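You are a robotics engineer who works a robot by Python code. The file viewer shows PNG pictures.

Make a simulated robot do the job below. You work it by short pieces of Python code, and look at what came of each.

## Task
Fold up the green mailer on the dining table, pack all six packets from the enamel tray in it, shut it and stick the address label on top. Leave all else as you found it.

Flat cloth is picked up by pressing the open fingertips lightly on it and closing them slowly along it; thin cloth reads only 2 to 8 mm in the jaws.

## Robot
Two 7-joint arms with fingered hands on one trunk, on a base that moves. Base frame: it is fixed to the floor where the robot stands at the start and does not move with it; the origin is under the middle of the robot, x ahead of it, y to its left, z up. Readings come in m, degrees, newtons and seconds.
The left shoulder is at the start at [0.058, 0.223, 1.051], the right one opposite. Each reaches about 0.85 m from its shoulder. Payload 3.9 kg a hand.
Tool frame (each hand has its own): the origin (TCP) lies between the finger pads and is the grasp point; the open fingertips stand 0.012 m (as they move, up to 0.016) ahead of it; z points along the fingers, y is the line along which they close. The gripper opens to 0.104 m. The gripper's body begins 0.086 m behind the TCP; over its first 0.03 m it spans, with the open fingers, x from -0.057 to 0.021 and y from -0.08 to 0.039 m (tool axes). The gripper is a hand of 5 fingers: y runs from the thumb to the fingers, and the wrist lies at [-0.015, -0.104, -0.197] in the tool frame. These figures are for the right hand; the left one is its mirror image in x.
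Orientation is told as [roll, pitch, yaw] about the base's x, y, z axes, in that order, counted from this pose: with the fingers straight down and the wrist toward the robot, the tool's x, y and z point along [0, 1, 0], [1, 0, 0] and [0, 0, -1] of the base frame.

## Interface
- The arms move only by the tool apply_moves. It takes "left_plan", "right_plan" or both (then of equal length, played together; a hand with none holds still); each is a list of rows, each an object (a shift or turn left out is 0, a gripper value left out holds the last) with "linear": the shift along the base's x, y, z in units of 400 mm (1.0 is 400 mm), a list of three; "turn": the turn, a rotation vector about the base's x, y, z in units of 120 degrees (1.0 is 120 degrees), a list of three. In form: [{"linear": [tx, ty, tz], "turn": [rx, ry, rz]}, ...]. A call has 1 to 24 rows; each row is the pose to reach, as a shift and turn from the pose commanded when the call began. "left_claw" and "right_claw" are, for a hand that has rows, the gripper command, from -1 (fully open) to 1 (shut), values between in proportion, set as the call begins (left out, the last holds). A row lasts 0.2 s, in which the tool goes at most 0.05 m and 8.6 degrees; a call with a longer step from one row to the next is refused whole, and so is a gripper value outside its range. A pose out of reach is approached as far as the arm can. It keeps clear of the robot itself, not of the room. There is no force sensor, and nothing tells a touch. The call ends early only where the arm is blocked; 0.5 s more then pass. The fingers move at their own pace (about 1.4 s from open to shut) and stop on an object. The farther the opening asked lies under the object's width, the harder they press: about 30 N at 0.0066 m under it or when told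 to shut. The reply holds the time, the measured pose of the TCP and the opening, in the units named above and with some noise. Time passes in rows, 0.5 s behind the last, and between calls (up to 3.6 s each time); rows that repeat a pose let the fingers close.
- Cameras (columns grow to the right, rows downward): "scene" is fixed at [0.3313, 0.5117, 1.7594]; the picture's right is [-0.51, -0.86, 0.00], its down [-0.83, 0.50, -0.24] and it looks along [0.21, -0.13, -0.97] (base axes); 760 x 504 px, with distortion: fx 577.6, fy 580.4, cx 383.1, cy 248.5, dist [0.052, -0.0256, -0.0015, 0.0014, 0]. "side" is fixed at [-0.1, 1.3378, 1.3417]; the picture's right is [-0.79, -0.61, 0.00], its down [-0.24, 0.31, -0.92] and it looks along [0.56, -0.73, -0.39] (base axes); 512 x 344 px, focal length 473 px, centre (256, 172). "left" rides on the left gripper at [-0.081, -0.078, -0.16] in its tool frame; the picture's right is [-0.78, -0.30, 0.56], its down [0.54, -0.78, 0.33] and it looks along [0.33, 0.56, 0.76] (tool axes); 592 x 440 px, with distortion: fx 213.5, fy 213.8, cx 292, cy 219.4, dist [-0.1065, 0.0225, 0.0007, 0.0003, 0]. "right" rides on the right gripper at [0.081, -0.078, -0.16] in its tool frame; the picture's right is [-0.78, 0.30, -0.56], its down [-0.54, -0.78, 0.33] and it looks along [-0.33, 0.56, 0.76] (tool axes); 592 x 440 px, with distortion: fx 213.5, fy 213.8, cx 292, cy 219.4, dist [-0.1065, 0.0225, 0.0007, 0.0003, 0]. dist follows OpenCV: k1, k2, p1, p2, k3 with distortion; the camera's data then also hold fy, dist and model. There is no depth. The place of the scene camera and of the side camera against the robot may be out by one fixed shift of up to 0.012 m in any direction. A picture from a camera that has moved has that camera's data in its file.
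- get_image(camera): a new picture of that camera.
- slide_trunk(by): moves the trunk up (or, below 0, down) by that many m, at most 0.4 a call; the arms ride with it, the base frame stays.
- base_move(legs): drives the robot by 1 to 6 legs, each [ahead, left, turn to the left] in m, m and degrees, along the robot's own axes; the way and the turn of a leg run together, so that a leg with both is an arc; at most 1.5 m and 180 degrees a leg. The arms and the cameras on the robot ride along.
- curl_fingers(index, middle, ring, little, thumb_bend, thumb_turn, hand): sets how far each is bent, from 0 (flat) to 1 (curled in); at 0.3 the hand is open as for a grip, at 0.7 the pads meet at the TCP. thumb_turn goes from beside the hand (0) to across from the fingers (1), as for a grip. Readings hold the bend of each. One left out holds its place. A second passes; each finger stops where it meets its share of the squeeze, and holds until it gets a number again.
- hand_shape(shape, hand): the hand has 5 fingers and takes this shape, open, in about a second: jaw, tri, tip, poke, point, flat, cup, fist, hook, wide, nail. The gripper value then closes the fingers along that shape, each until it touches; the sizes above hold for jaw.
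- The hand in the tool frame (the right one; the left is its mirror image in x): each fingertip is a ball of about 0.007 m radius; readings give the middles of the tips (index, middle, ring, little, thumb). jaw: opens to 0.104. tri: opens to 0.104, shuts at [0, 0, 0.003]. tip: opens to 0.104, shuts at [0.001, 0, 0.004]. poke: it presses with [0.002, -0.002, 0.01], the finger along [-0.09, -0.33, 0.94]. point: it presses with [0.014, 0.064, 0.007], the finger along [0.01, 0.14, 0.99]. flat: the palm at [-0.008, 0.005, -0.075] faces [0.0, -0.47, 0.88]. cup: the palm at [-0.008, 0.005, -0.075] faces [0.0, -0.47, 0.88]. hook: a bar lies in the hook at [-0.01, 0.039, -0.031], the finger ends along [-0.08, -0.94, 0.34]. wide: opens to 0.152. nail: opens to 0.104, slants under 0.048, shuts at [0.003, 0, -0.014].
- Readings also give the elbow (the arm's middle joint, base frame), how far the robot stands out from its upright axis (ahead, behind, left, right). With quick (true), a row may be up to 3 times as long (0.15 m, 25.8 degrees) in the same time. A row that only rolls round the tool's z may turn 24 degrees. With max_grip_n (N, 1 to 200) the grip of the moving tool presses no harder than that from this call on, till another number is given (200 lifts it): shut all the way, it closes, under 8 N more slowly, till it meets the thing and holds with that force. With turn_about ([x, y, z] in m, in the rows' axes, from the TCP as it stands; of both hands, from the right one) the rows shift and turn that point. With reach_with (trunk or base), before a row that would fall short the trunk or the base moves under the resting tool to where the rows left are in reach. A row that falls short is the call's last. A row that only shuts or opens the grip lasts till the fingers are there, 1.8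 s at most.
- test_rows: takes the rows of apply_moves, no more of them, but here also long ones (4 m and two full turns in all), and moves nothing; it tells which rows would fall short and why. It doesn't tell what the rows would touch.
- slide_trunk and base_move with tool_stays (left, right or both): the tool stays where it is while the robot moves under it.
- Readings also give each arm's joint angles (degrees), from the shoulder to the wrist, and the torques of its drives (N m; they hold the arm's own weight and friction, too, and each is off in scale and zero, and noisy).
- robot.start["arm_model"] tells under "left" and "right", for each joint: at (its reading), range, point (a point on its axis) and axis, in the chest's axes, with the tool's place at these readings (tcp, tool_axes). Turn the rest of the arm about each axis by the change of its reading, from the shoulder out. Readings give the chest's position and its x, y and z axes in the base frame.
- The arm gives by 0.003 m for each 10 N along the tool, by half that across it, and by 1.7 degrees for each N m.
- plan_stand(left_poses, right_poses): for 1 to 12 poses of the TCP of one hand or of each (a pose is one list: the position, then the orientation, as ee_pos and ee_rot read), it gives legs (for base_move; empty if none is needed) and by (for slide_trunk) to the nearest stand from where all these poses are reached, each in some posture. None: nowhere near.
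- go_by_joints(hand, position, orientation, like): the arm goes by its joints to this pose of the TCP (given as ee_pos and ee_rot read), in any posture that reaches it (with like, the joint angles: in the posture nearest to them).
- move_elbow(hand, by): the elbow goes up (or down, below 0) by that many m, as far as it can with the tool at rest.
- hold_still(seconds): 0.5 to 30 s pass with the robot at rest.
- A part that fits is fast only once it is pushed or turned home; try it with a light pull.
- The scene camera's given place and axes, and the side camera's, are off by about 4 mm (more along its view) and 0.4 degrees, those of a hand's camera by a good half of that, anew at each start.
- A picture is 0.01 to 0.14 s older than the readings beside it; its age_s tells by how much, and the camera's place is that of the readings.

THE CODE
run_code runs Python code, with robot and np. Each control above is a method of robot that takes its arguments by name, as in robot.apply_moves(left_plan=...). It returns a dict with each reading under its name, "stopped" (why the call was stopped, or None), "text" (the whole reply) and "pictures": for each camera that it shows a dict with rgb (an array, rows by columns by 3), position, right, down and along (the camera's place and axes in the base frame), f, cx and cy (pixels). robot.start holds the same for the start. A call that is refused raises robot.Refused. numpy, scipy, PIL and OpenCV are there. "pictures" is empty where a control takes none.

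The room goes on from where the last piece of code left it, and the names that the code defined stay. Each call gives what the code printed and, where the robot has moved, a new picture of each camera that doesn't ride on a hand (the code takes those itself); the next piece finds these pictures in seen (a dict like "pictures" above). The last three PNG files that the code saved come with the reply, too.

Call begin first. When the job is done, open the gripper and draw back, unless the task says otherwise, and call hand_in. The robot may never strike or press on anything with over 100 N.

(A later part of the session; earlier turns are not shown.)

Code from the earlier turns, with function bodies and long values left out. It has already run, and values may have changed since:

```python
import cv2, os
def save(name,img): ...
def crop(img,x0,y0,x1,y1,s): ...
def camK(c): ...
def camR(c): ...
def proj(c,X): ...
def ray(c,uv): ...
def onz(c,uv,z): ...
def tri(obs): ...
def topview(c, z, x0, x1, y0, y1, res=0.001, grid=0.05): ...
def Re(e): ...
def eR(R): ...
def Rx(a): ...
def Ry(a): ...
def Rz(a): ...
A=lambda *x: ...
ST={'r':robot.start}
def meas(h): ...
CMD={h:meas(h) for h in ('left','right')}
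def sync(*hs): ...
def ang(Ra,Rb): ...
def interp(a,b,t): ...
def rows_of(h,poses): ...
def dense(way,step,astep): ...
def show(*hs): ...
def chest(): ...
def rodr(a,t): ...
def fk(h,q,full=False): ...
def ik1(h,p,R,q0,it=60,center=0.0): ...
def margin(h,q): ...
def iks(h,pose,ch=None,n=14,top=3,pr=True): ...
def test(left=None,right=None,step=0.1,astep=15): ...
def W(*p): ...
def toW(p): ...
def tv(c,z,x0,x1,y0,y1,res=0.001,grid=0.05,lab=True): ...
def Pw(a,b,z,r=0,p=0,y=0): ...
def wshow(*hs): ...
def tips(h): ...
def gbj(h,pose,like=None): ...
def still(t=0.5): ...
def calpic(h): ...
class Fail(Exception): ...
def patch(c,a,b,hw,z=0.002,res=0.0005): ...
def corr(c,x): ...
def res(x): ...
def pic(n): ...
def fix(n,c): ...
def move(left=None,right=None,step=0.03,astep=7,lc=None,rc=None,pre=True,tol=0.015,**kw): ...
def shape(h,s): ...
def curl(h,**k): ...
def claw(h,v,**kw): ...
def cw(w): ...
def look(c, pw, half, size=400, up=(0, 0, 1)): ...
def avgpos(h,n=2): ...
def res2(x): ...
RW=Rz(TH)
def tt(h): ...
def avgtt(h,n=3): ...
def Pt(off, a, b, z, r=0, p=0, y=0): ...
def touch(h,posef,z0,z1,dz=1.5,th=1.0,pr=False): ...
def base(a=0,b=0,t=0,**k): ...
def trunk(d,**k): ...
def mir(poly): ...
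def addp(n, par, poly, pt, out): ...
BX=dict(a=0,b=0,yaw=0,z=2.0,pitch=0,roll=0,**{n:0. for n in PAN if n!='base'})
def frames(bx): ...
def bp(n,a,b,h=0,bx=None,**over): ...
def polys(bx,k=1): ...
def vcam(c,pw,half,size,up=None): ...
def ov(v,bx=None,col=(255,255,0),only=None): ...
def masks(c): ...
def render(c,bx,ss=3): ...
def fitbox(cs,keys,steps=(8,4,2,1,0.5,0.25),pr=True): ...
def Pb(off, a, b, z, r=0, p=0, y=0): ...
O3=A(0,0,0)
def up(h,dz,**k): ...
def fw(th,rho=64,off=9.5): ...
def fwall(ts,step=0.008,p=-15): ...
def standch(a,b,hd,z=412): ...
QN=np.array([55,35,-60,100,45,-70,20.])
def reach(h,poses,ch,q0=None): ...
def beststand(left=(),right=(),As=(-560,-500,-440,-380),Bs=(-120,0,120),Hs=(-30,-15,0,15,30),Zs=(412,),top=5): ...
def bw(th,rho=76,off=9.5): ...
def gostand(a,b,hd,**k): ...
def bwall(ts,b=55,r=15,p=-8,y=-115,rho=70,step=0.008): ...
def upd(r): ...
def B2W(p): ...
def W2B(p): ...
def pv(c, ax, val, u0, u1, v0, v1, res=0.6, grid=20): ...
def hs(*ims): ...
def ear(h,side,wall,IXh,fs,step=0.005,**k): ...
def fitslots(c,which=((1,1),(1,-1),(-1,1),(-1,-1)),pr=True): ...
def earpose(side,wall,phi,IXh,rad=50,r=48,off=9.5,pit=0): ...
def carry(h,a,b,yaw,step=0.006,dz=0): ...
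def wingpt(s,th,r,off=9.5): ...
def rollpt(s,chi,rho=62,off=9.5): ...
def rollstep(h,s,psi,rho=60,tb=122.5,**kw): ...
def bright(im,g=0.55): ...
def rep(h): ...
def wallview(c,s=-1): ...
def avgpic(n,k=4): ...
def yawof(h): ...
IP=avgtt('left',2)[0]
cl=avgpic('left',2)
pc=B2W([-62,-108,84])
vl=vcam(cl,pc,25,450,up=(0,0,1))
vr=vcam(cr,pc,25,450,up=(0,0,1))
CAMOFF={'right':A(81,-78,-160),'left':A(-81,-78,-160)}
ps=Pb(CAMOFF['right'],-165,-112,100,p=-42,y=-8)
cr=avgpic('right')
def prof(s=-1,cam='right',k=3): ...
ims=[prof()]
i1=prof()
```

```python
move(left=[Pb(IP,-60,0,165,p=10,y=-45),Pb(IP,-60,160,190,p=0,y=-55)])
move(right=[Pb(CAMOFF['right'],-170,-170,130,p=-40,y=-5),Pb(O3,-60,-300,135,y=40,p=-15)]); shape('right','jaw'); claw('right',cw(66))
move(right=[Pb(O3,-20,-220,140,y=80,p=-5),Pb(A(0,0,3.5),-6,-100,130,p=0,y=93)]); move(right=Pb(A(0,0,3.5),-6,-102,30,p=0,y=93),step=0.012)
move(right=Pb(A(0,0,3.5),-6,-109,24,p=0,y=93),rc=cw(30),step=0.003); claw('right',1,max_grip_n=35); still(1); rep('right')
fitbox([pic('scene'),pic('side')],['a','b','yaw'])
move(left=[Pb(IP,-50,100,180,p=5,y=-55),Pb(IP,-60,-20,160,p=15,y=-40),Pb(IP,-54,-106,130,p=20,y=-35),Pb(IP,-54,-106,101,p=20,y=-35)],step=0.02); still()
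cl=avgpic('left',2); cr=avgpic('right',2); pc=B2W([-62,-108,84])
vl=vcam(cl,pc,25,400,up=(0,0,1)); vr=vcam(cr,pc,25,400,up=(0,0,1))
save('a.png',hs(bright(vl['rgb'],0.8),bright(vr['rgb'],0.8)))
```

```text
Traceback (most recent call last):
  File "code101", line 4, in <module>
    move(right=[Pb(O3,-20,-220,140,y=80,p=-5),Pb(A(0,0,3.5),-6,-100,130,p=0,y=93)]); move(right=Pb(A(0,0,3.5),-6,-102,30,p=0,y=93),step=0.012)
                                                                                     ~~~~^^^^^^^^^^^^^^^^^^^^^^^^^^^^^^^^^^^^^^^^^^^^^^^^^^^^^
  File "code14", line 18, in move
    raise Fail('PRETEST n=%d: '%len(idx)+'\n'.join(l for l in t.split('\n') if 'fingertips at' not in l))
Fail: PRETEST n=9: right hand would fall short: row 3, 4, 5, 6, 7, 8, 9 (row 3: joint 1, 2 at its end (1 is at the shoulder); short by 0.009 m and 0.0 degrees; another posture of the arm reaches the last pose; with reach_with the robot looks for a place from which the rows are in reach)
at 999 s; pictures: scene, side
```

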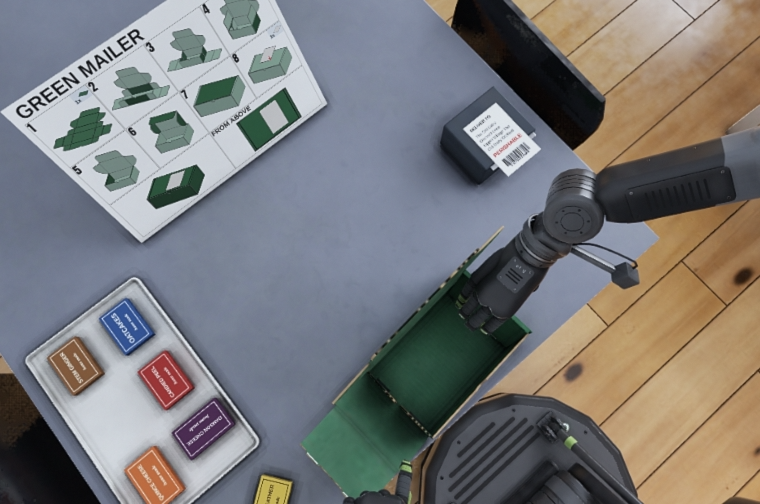

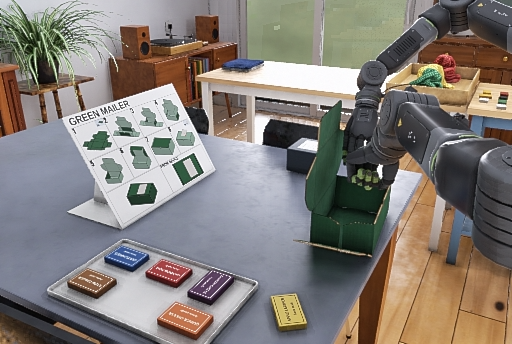

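```python
wshow('right')
move(right=[Pw(-130,-250,200,y=80),Pw(-170,-380,300,y=50)]); wshow('right')
def repost(h,pose=None):
    pose=pose or CMD[h]; c,Rc=chest(); q,e=ik1(h,Rc.T@(pose[0]-c),Rc.T@pose[1],QN,center=0.5); print('like',np.round(q),e)
    gbj(h,pose,like=q); wshow(h)
repost('right')
```

```text
right [ -92.6 -123.9  132.6] [ 0.4  0.3 98.4] err [ 1.   1.5 -0.9] 0.5 w 0.066 q [-66 144  45 102 147 -37 -75] el [-225 -420  498]
right [-167.9 -379.3  298.8] [-0.1  0.  49.7] err [ 2.1  0.7 -1.2] 0.3 w 0.066 q [  2  76  29 118 105 -88 -21] el [-465 -555  340]
like [ 54.  99. -38. 118. 119. -66. -30.] 1.9387098515478743e-08
right [-170.5 -380.9  301.2] [-0.2 -0.1 49.9] err [-0.5 -0.9  1.2] 0.2 w 0.066 q [ 53 100 -38 118 120 -66 -31] el [-509 -561  448]
at 1005 s; pictures: scene, side
```

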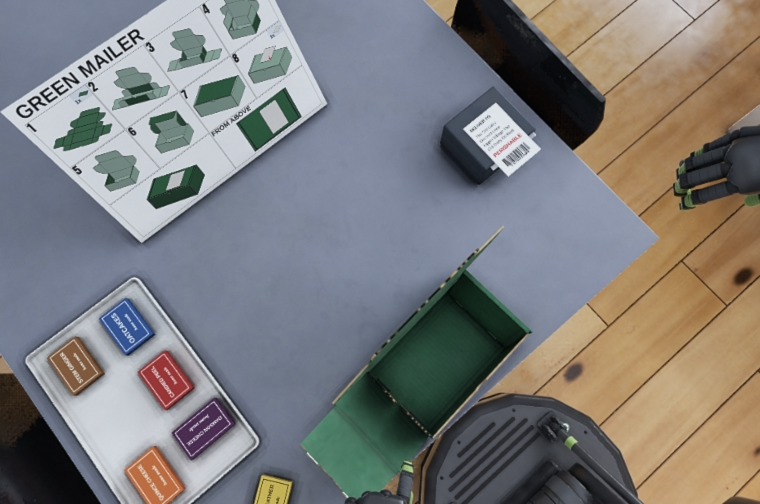

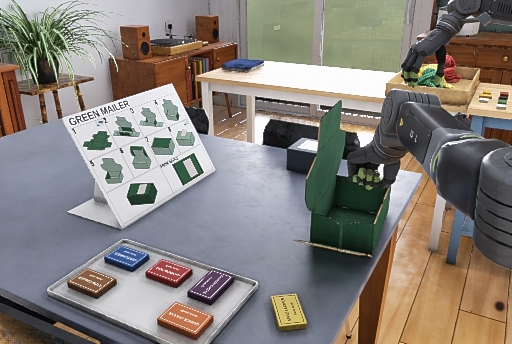

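```python
move(right=[Pb(O3,-30,-260,160,y=70,p=-5)]); wshow('right')
move(right=[Pb(A(0,0,3.5),-8,-100,130,p=0,y=92)]); wshow('right'); move(right=Pb(A(0,0,3.5),-8,-102,30,p=0,y=92),step=0.012)
move(right=Pb(A(0,0,3.5),-8,-109,24,p=0,y=92),rc=cw(30),step=0.003); claw('right',1,max_grip_n=35); still(1); rep('right')
fitbox([pic('scene'),pic('side')],['a','b','yaw'])
move(left=[Pb(IP,-50,100,180,p=5,y=-55),Pb(IP,-60,-20,160,p=15,y=-40),Pb(IP,-54,-106,130,p=20,y=-35),Pb(IP,-54,-106,101,p=20,y=-35)],step=0.02); still()
cl=avgpic('left',2); cr=avgpic('right',2); pc=B2W([-62,-108,84])
vl=vcam(cl,pc,25,400,up=(0,0,1)); vr=vcam(cr,pc,25,400,up=(0,0,1))
save('a.png',hs(bright(vl['rgb'],0.8),bright(vr['rgb'],0.8)))
```

```text
right [-101.4 -286.1  159.4] [-0.1 -4.9 75.5] err [ 0.6  0.9 -0.6] 0.1 w 0.066 q [ 49  72 -48 107 109 -65 -51] el [-389 -544  336]
right [ -94.6 -124.3  133.5] [ 0.2  0.  97.3] err [1.  1.2 0. ] 0.3 w 0.066 q [ 59  43 -58 103  94 -76 -46] el [-267 -448  274]
0.0114 [[1.6, -96.7, 23.8], [-9.5, -114.2, 27.2]] err [-0.5  1.  -0.7] 0.3
{'a': -83.0, 'b': -22.2, 'yaw': -2.0} 17840
at 1020 s; pictures: scene, side, a.png
```

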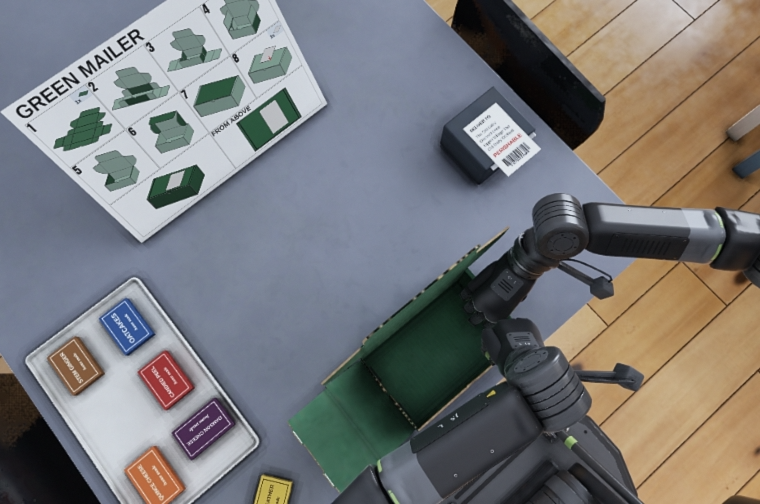

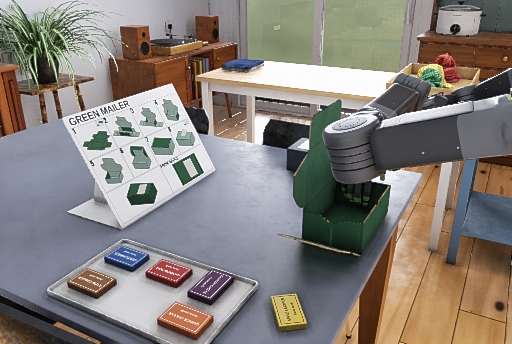

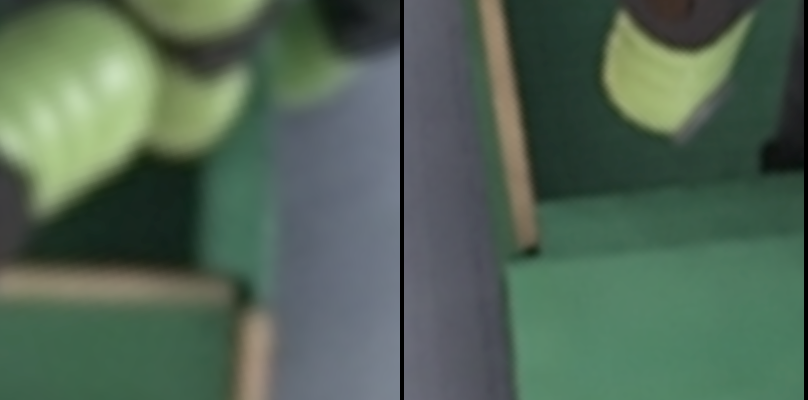

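```python
X,e=tri([(vl,(230,290)),(vr,(526-404,243))]); q=W2B(toW(X)*1000); print(q,e); bb=q[1]+3.0
for z,db in ((96,0),(92,0),(87,1),(83,2),(79,3)):
    move(left=Pb(IP,-54,bb+db,z,p=20,y=-35),step=0.003,tol=0.03); still(); print(z,np.round(W2B(tips('left')[0]),1),np.round((meas('left')[0]-CMD['left'][0])*1000,1),ST['r']['right_width'])
ims=[bright(look(avgpic('right',2),pc,25,400),0.8)]
claw('right',1,max_grip_n=12)
for i in range(6):
    still(30); print(np.round(W2B(tips('left')[0]),1),ST['r']['right_width'])
ims.append(bright(look(avgpic('right',2),pc,25,400),0.8))
c=avgpic('scene',2); fitbox([c,pic('side')],['a','b','yaw','B','lid'])
save('a.png',hs(*ims,bright(pv(c,'z',82,-140,140,-85,105,res=0.48,grid=10),0.6)))
```

```text
[ -72.615  -112.2777   81.8656] [array([-1.1, -3.5]), array([-3. ,  2.1])]
96 [ -53.6 -107.6   95.3] [ 0.8  0.9 -0.6] 0.0106
92 [ -54.9 -107.    92.8] [-0.5  1.5  0.7] 0.0106
87 [ -54.1 -107.6   93.6] [ 1.1 -0.5  5.9] 0.0106
83 [ -55.6 -109.6   93.5] [-0.4 -1.7  8.2] 0.0104
79 [ -52.2 -107.4   92.9] [ 2.1 -0.9 10.8] 0.0105
[ -52.1 -109.    92.7] 0.0087
[ -52.1 -110.    92.2] 0.0084
[ -52.3 -110.6   92. ] 0.0098
[ -52.1 -110.3   92.1] 0.0085
[ -51.6 -109.6   93.1] 0.0085
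[ -50.5 -110.3   92.2] 0.0092
{'a': -88.5, 'b': -24.0, 'yaw': 1.8, 'B': 87.2, 'lid': 5.2} 17559
at 1208 s; pictures: scene, side, a.png
```

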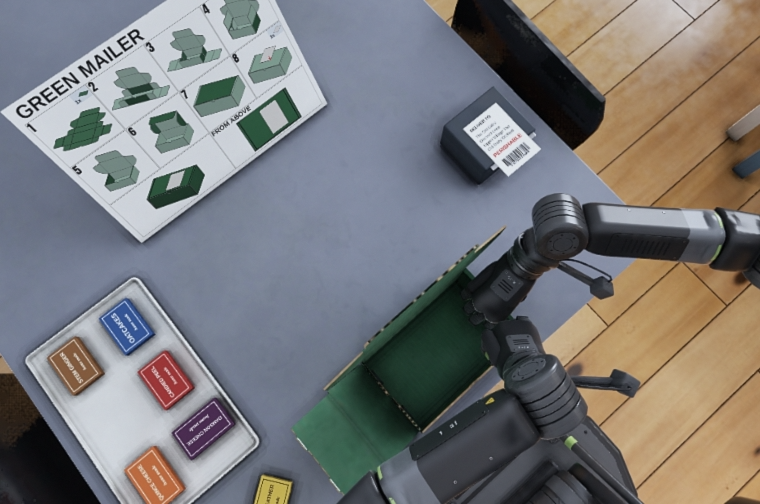

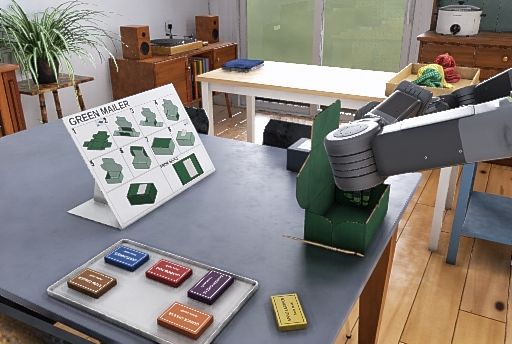

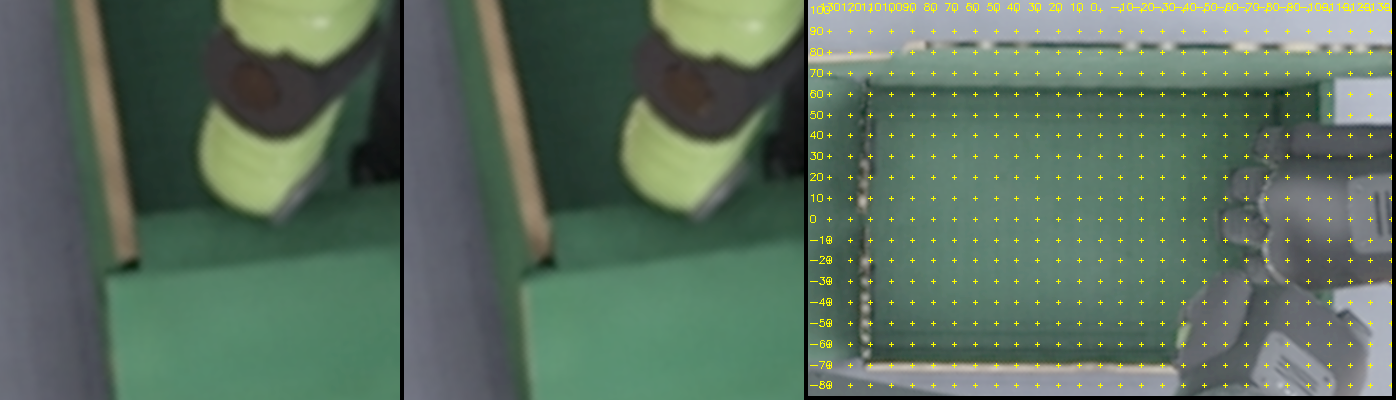

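```python
claw('right',cw(40),max_grip_n=30); still(1)
move(left=Pb(IP,-54,-105,90,p=20,y=-35),step=0.004,tol=0.03); move(left=Pb(IP,-54,-105,115,p=20,y=-35),step=0.005); move(left=[Pb(IP,-60,0,160,p=10,y=-45),Pb(IP,-60,200,190,p=0,y=-55)]); still(1)
up('right',110,step=0.012); move(right=Pb(O3,-40,-260,135,y=70,p=-10)); still(3)
c=avgpic('scene',3); fitbox([c,pic('side')],['a','b','yaw'])
save('a.png',hs(bright(pv(c,'z',3,-140,140,-85,105,res=0.4,grid=10),0.6),bright(look(avgpic('side',2),B2W([0,-50,40]),110,470),0.6)))
```

```text
{'a': -88.5, 'b': -24.0, 'yaw': 1.8} 17610
at 1225 s; pictures: scene, side, a.png
```

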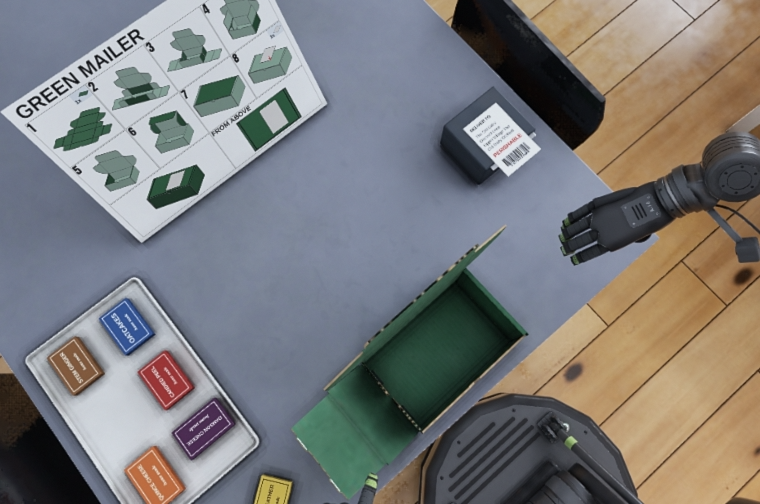

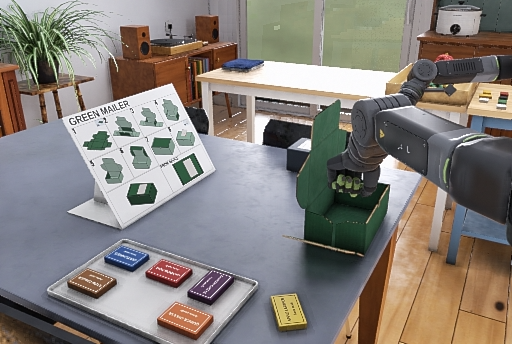

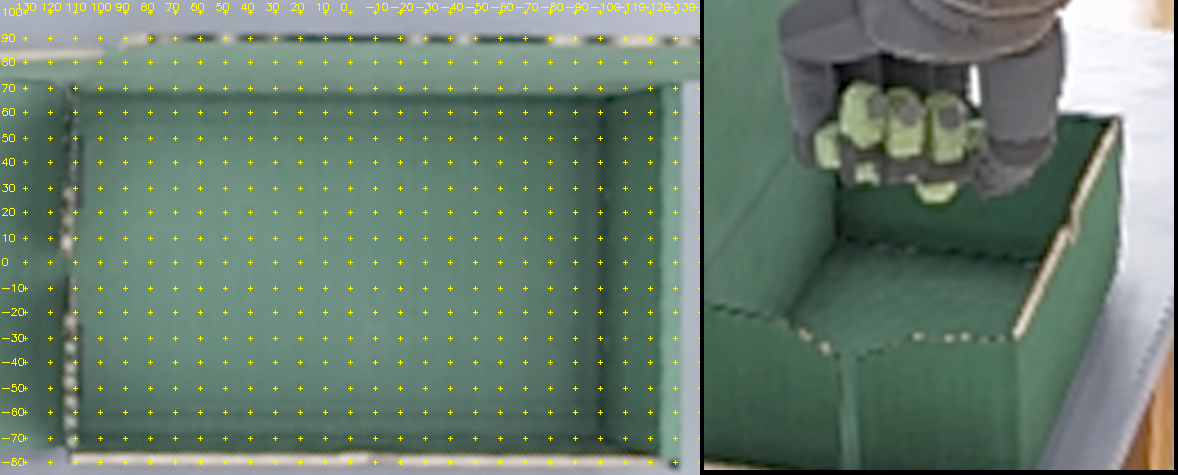

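```python
move(right=Pb(O3,-60,-300,135,y=40,p=-15)); shape('right','flat')
ps=Pb(CAMOFF['right'],-165,-108,100,p=-42,y=-8)
move(right=[Pb(CAMOFF['right'],-190,-190,170,p=-35,y=0),Pb(CAMOFF['right'],-170,-150,105,p=-42,y=-8),ps],step=0.02); still()
i1=prof()
ps=Pb(CAMOFF['right'],-112,-95,185,p=-20,y=-12); print(np.round(W2B(toW(ps[0])*1000)))
move(right=[Pb(CAMOFF['right'],-190,-130,190,p=-35,y=-12),Pb(CAMOFF['right'],-150,-100,200,p=-25,y=-12)],step=0.02); still()
cr=avgpic('right')
shape('left','jaw'); claw('left',cw(40)); move(left=[Pb(O3,-20,150,150,y=-70),Pb(O3,0,30,130,y=-85)]); move(left=Pb(O3,0,10,25,y=-85),step=0.015); still()
cl=avgpic('left',6)
save('a.png',hs(i1,bright(look(cr,B2W([0,-105,40]),70,400),0.6),bright(pv(cl,'b',-105,-80,10,-15,30,res=0.15,grid=10),0.5)))
```

```text
[  -4. -201.   61.]
at 1244 s; pictures: scene, side, a.png
```

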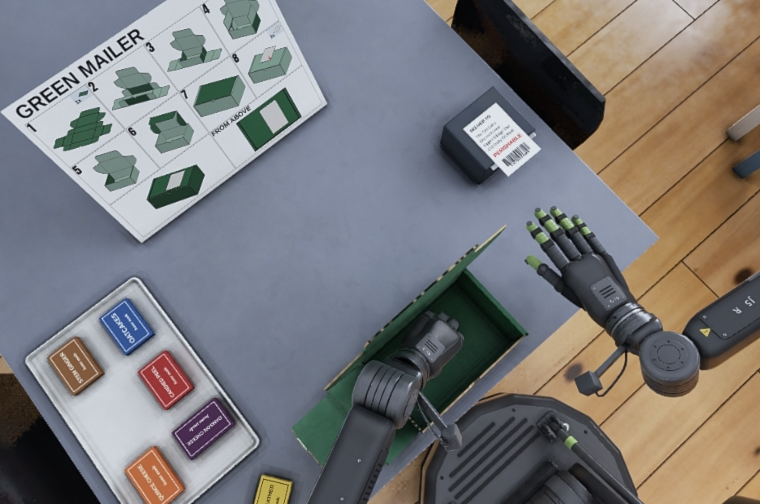

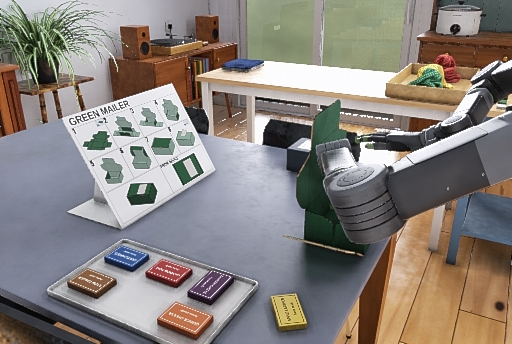

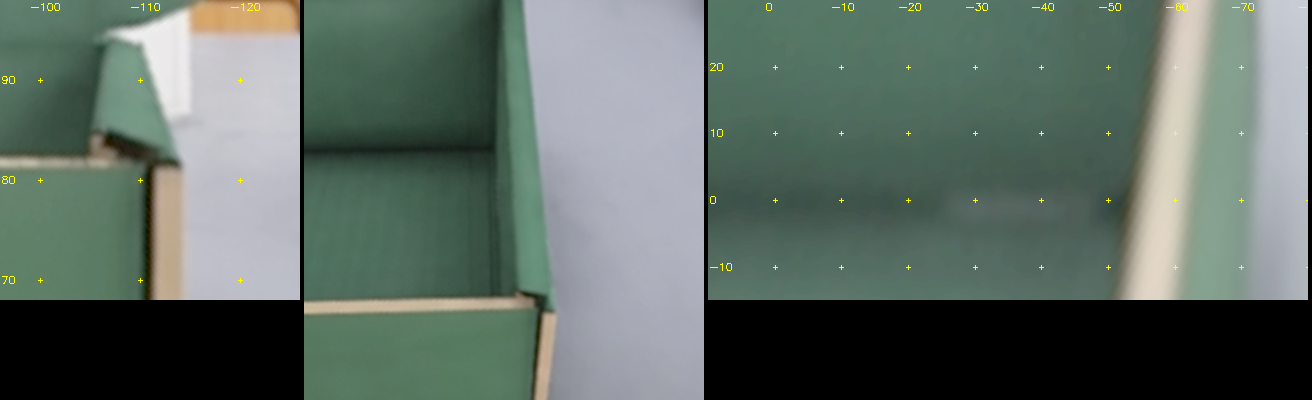

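```python
up('left',105,step=0.015)
ps=Pb(CAMOFF['right'],-165,-108,100,p=-42,y=-14)
move(right=[Pb(CAMOFF['right'],-190,-130,150,p=-38,y=-14),ps],step=0.02)
claw('left',cw(36)); JL=avgtt('left',1); print(np.round(JL))
move(left=Pb(A(0,0,3.5),-3,-108,128,y=-92)); wshow('left'); move(left=Pb(A(0,0,3.5),-3,-108,18,y=-92),step=0.012); still()
ims=[prof()]
claw('left',1,max_grip_n=25); still(1); rep('left'); ims.append(prof())
claw('left',1,max_grip_n=60); still(1); rep('left'); ims.append(prof())
c=avgpic('scene',2); fitbox([c,pic('side')],['a','b','yaw'])
save('a.png',hs(*ims,bright(pv(avgpic('left'),'z',3,-120,-70,-70,10,res=0.26,grid=10),0.5)))
```

```text
[[ -6.  26.   4.]
 [ 11.  25.   4.]
 [ 28.  26.  -0.]
 [ 43.  27. -13.]
 [  0. -25.   4.]]
left [ -87.3 -132.2  132.6] [ -0.1   0.  -90.4] err [ 0.8 -0.2  1.1] 0.2 w 0.035 q [ 75  12 -81  88  84 -59 -20] el [-177  257  316]
0.0012 [[7.5, -112.3, 18.5], [-3.2, -96.0, 21.3]] err [1.3 1.  1. ] 0.3
0.0004 [[9.4, -113.3, 18.7], [-3.2, -96.1, 21.2]] err [1.4 0.9 0.9] 0.2
{'a': -105.5, 'b': -22.5, 'yaw': 13.8} 20675
at 1258 s; pictures: scene, side, a.png
```

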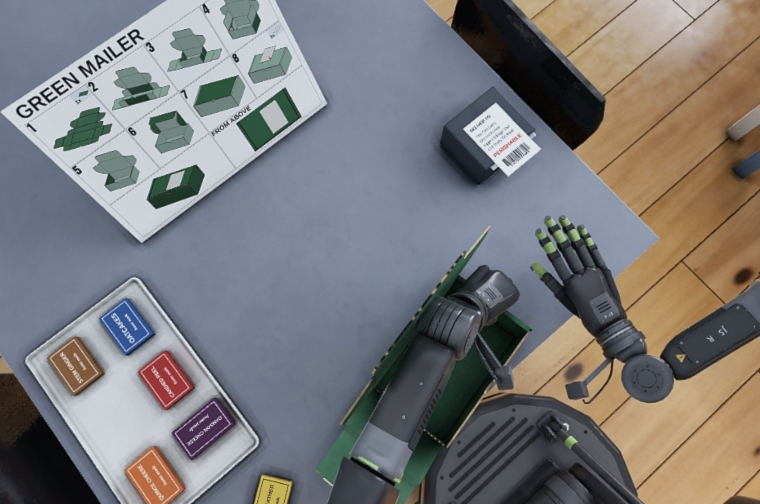

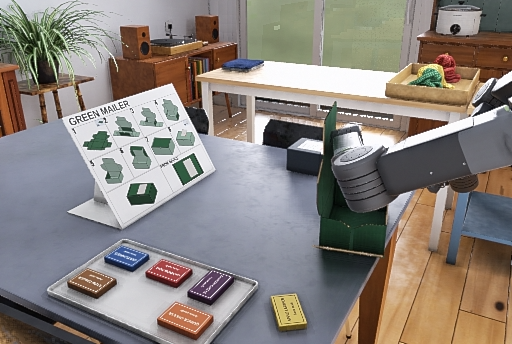

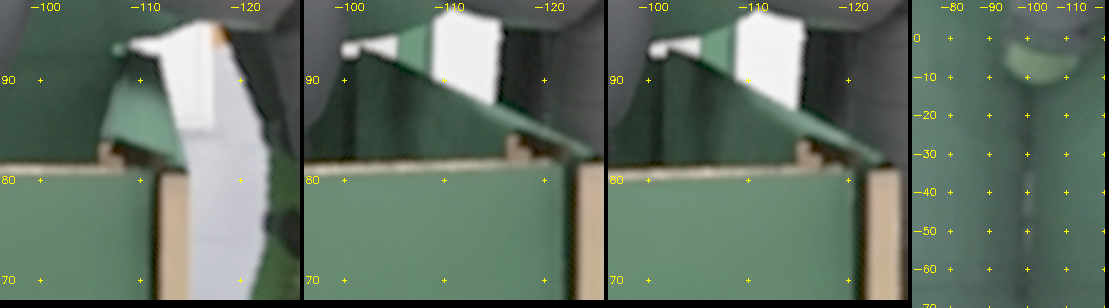

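```python
print(BX)
rep('left'); rep('right')
```

```text
{'a': -105.5, 'b': -22.5, 'yaw': 13.775000000000002, 'z': 2, 'pitch': 0, 'roll': 0, 'F': 92, 'B': 87.25, 'lid': 5.25, 'T': 0.0, 'eFL': 90, 'eBL': 90, 'oL': 35, 'sL': 0.0, 'iL': -8.0, 'dL': 0, 'eFR': 92, 'eBR': 89, 'oR': 90, 'sR': 90, 'iR': 90, 'dR': 0}
0.0004 [[1.8, -118.3, 18.7], [-6.9, -98.9, 21.2]] err [1.4 0.9 0.9] 0.2
0.0961 [[-0.8, -260.8, 117.7], [-27.4, -189.9, 106.3]] err [-0.3  0.1  0. ] 0.2
at 1258 s; pictures: none, as the robot has not moved
```

```python
cs=avgpic('scene',3); cd=avgpic('side',3); cl=avgpic('left',3); cr=avgpic('right',3)
save('s.png',hs(cs['rgb'],cv2.resize(cd['rgb'],(750,504))))
save('h.png',hs(cl['rgb'],cr['rgb']))
```

```text
at 1258 s; pictures: s.png, h.png
```

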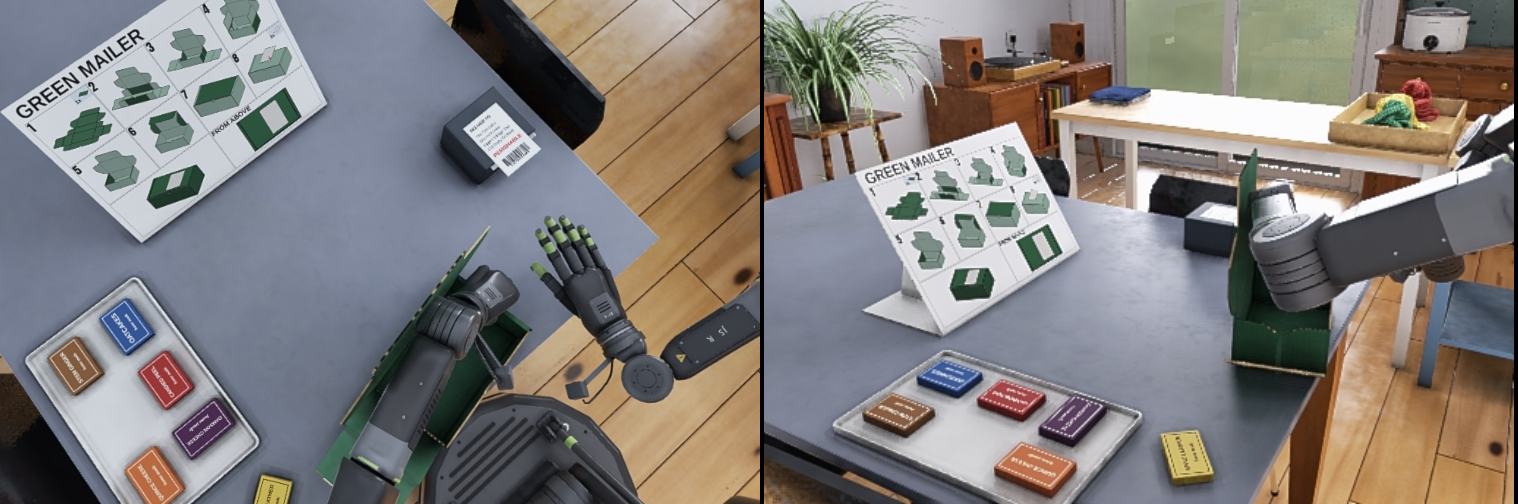

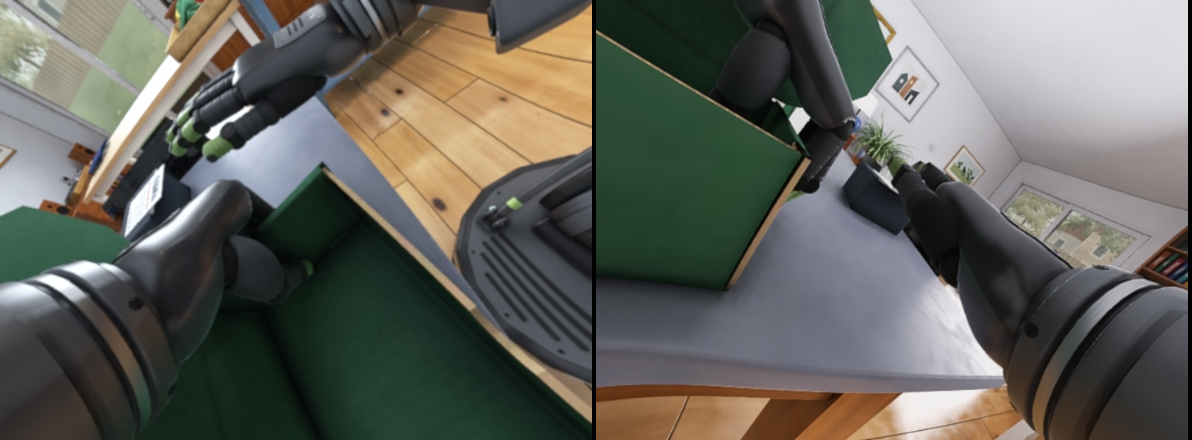

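```python
cs=avgpic('scene',8)
src=np.float32([[1,112],[195,-22],[327,104],[142,241]])
src=np.float32([[0,113],[232,-45],[327,104],[142,241]])
M=cv2.getPerspectiveTransform(src,np.float32([[0,0],[1200,0],[1200,850],[0,850]]))
save('b.png',cv2.warpPerspective(cs['rgb'],M,(1200,850),flags=cv2.INTER_CUBIC))
save('p.png',hs(prof(-1,'right',4),bright(look(cr,B2W(A(-69,-108,50)),70,500),0.6),bright(look(cl,B2W(A(-35,-103,5)),50,500),0.5)))
```

```text
at 1258 s; pictures: b.png, p.png
```

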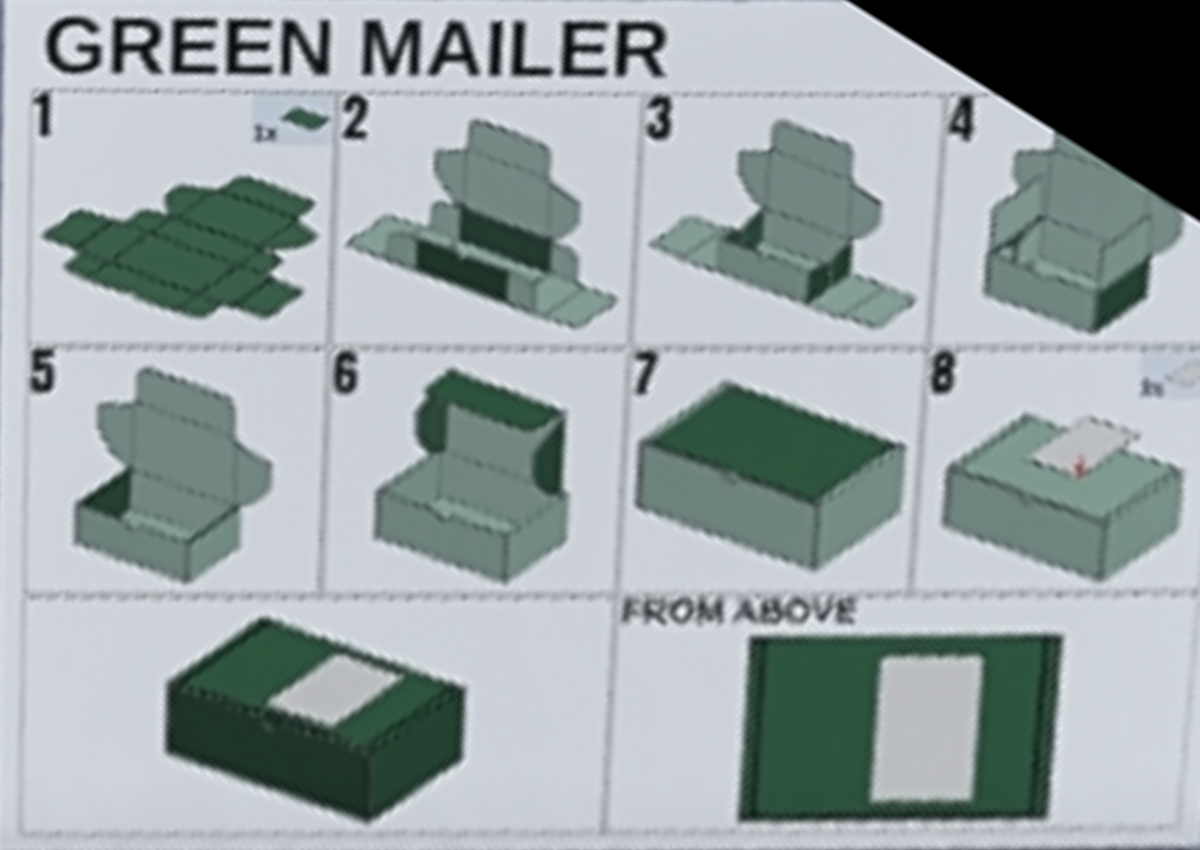

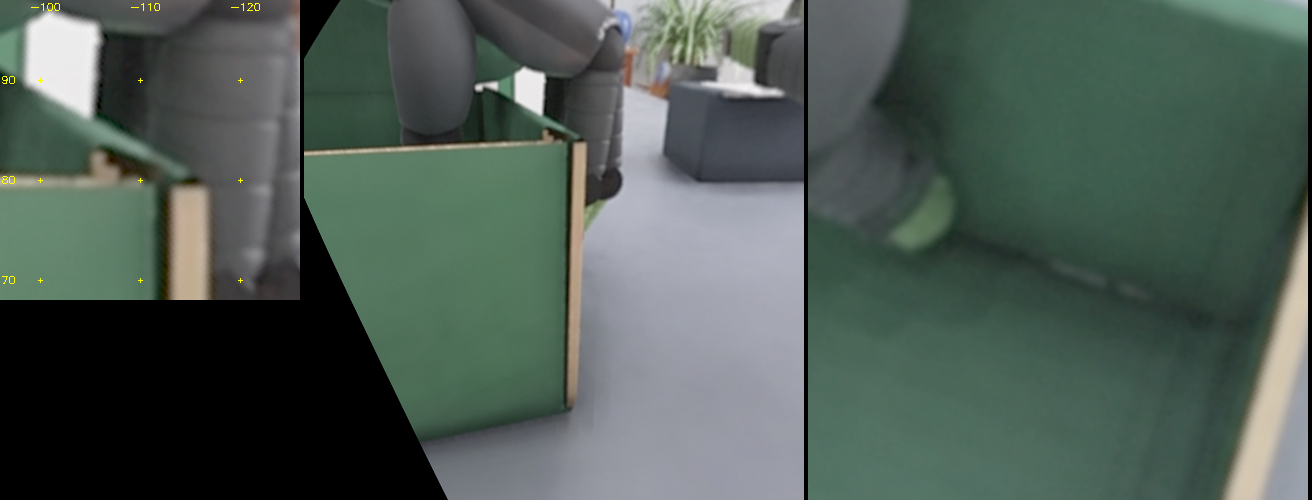

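```python
def prof2(c,s=-1):
    lo,hi=(-126,-96) if s<0 else (96,126)
    return bright(pv(c,'a',-69,lo,hi,68,98,res=0.1,grid=10),0.7)
ims=[prof(-1,'right',3)]; im2=[bright(look(avgpic('left',3),B2W(A(-35,-103,5)),30,300),0.5)]
wshow()
for k in range(3):
    up('left',-4,step=0.003,tol=0.03); still(1); rep('left')
    ims.append(prof(-1,'right',3)); im2.append(bright(look(avgpic('left',3),B2W(A(-35,-103,5)),30,300),0.5))
save('p.png',np.vstack([hs(*ims),hs(*im2)]))
```

```text
left [ -86.8 -131.2   22.4] [ -0.1   0.  -90.4] err [1.4 0.9 0.9] 0.2 w 0.0004 q [ 65  10 -86  79  81 -50 -28] el [-194  249  263]
right [-106.3 -251.1   33.3] [ -0.1 -41.8 -12.1] err [-0.3  0.1  0. ] 0.2 w 0.0961 q [  43   54 -104  122  -44  -92  114] el [-350 -489  249]
0.0005 [[1.6, -118.5, 18.3], [-6.3, -98.9, 20.3]] err [1.2 0.6 4.5] 0.2
0.0006 [[1.4, -119.0, 17.4], [-6.5, -99.4, 19.3]] err [1.2 0.1 7.6] 0.4
0.0009 [[3.6, -118.1, 17.9], [-7.7, -100.1, 19.0]] err [ 1.2 -0.  11.1] 0.6
at 1263 s; pictures: scene, side, p.png
```

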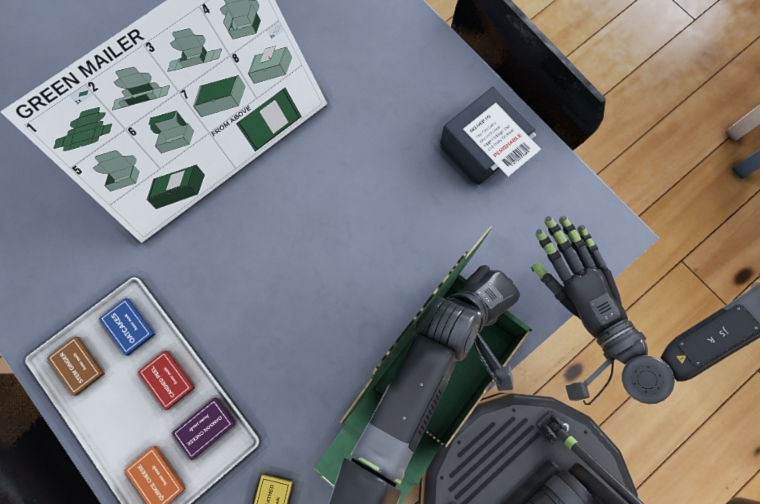

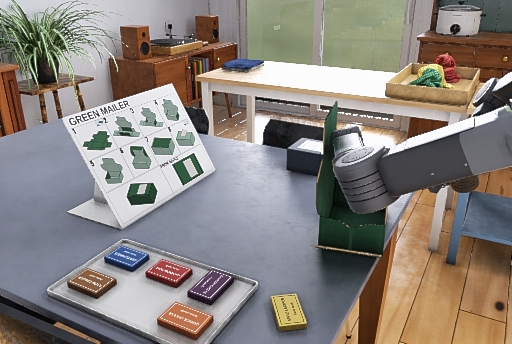

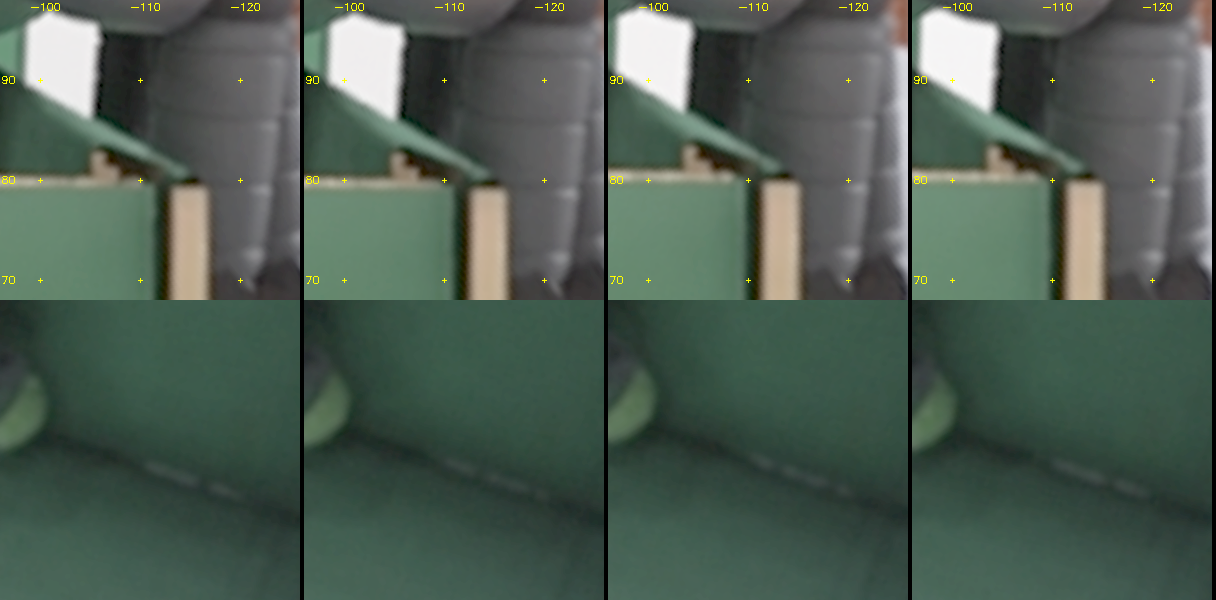

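```python
up('left',3,step=0.003,tol=0.03)
P0=CMD['left']
ax=RW@Rz(BX['yaw'])@A(1,0,0)
ims=[];im2=[]
for th in (-4,-8,-12,-16):
    move(left=(P0[0],rodr(ax,np.radians(th))@P0[1]),astep=2,tol=0.03); still(1); rep('left')
    ims.append(prof(-1,'right',3)); im2.append(bright(look(avgpic('left',3),B2W(A(-35,-103,5)),30,300),0.5))
save('p.png',np.vstack([hs(*ims),hs(*im2)]))
save('q.png',bright(look(avgpic('right',3),B2W(A(-69,-108,60)),80,600),0.6))
```

```text
0.0008 [[3.4, -118.8, 18.5], [-7.5, -100.1, 18.5]] err [1.4 0.2 8.3] 0.3
0.0008 [[3.1, -118.4, 19.3], [-7.5, -100.6, 17.7]] err [0.9 0.6 8.6] 0.4
0.0018 [[-0.4, -118.8, 18.3], [-5.7, -100.8, 16.2]] err [3.7 0.1 8.5] 0.4
0.0017 [[2.2, -119.4, 18.4], [-7.7, -100.7, 15.2]] err [ 1.7 -0.1  7.9] 1.9
at 1271 s; pictures: scene, side, p.png, q.png
```

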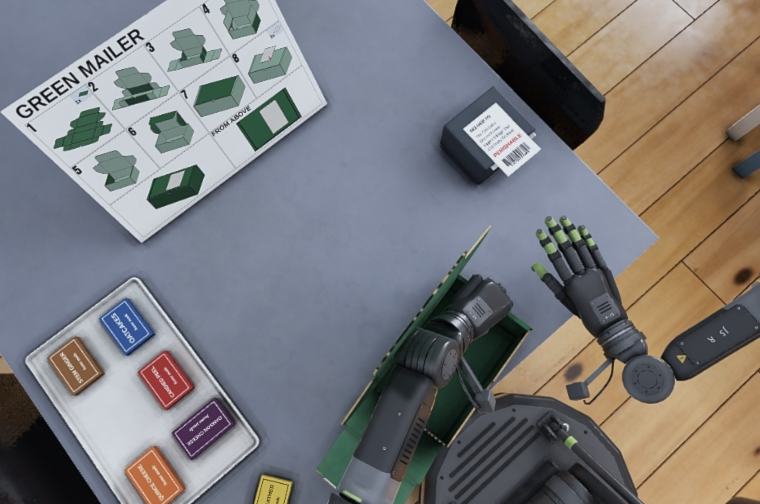

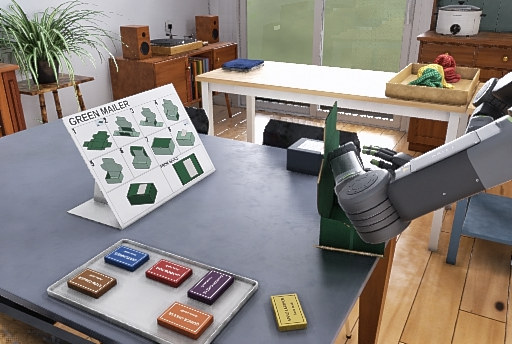

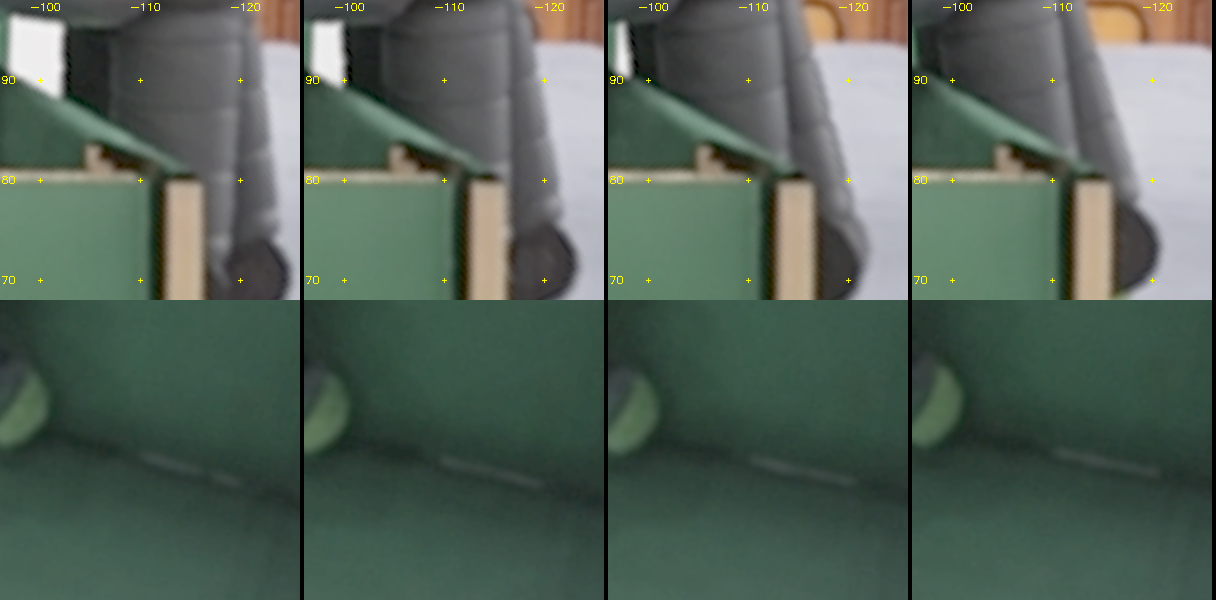

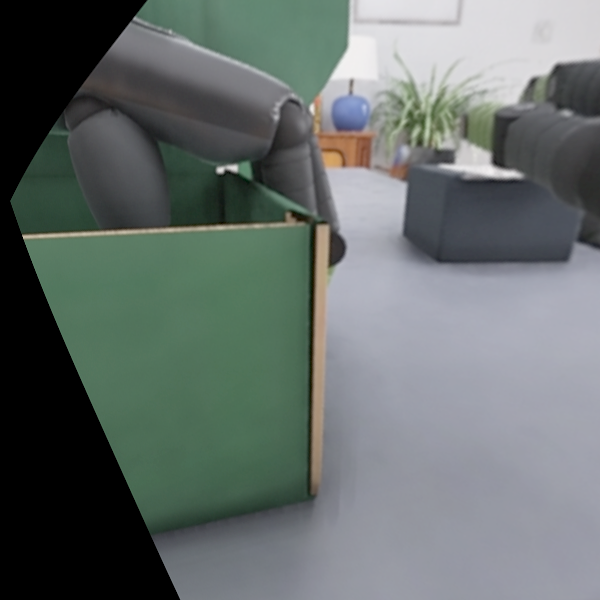

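```python
move(left=P0,astep=2,tol=0.03); up('left',9,step=0.003,tol=0.03); still(); rep('left')
PL0=CMD['left']; BX0=dict(BX)
up('left',60,step=0.01); still(); rep('left')
c=avgpic('side',2); save('q.png',hs(cv2.resize(c['rgb'],None,fx=1.5,fy=1.5),avgpic('right',2)['rgb']))
```

```text
0.001 [[0.7, -116.3, 17.7], [-9.7, -98.3, 19.4]] err [-0.2  1.1 -0.5] 0.4
0.0016 [[1.2, -116.5, 79.8], [-11.0, -98.7, 81.1]] err [1.5 0.1 1.2] 0.2
at 1276 s; pictures: scene, side, q.png
```

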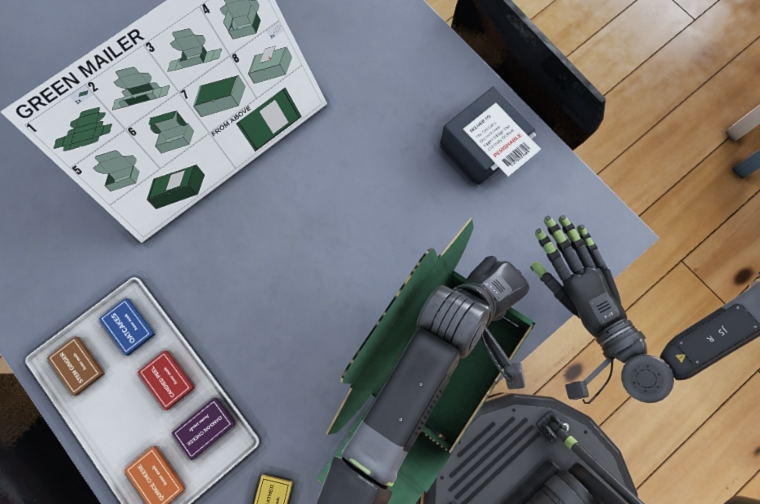

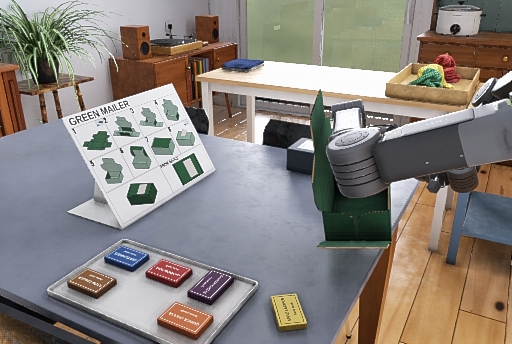

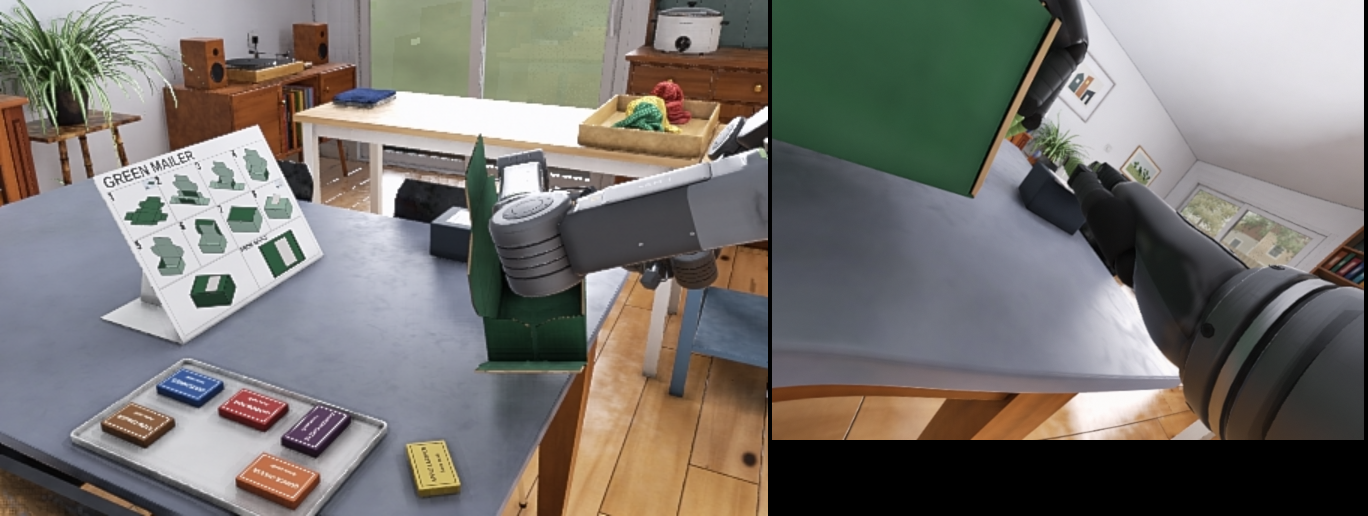

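```python
up('left',100,step=0.015); still(); rep('left')
c=avgpic('right',6); 
save('q.png',hs(c['rgb'],bright(look(c,B2W(A(-10,-106,160)),60,600),0.5)))
```

```text
0.0007 [[2.6, -116.5, 178.7], [-8.6, -97.7, 179.4]] err [1.2 1.4 0.8] 0.2
at 1279 s; pictures: scene, side, q.png
```

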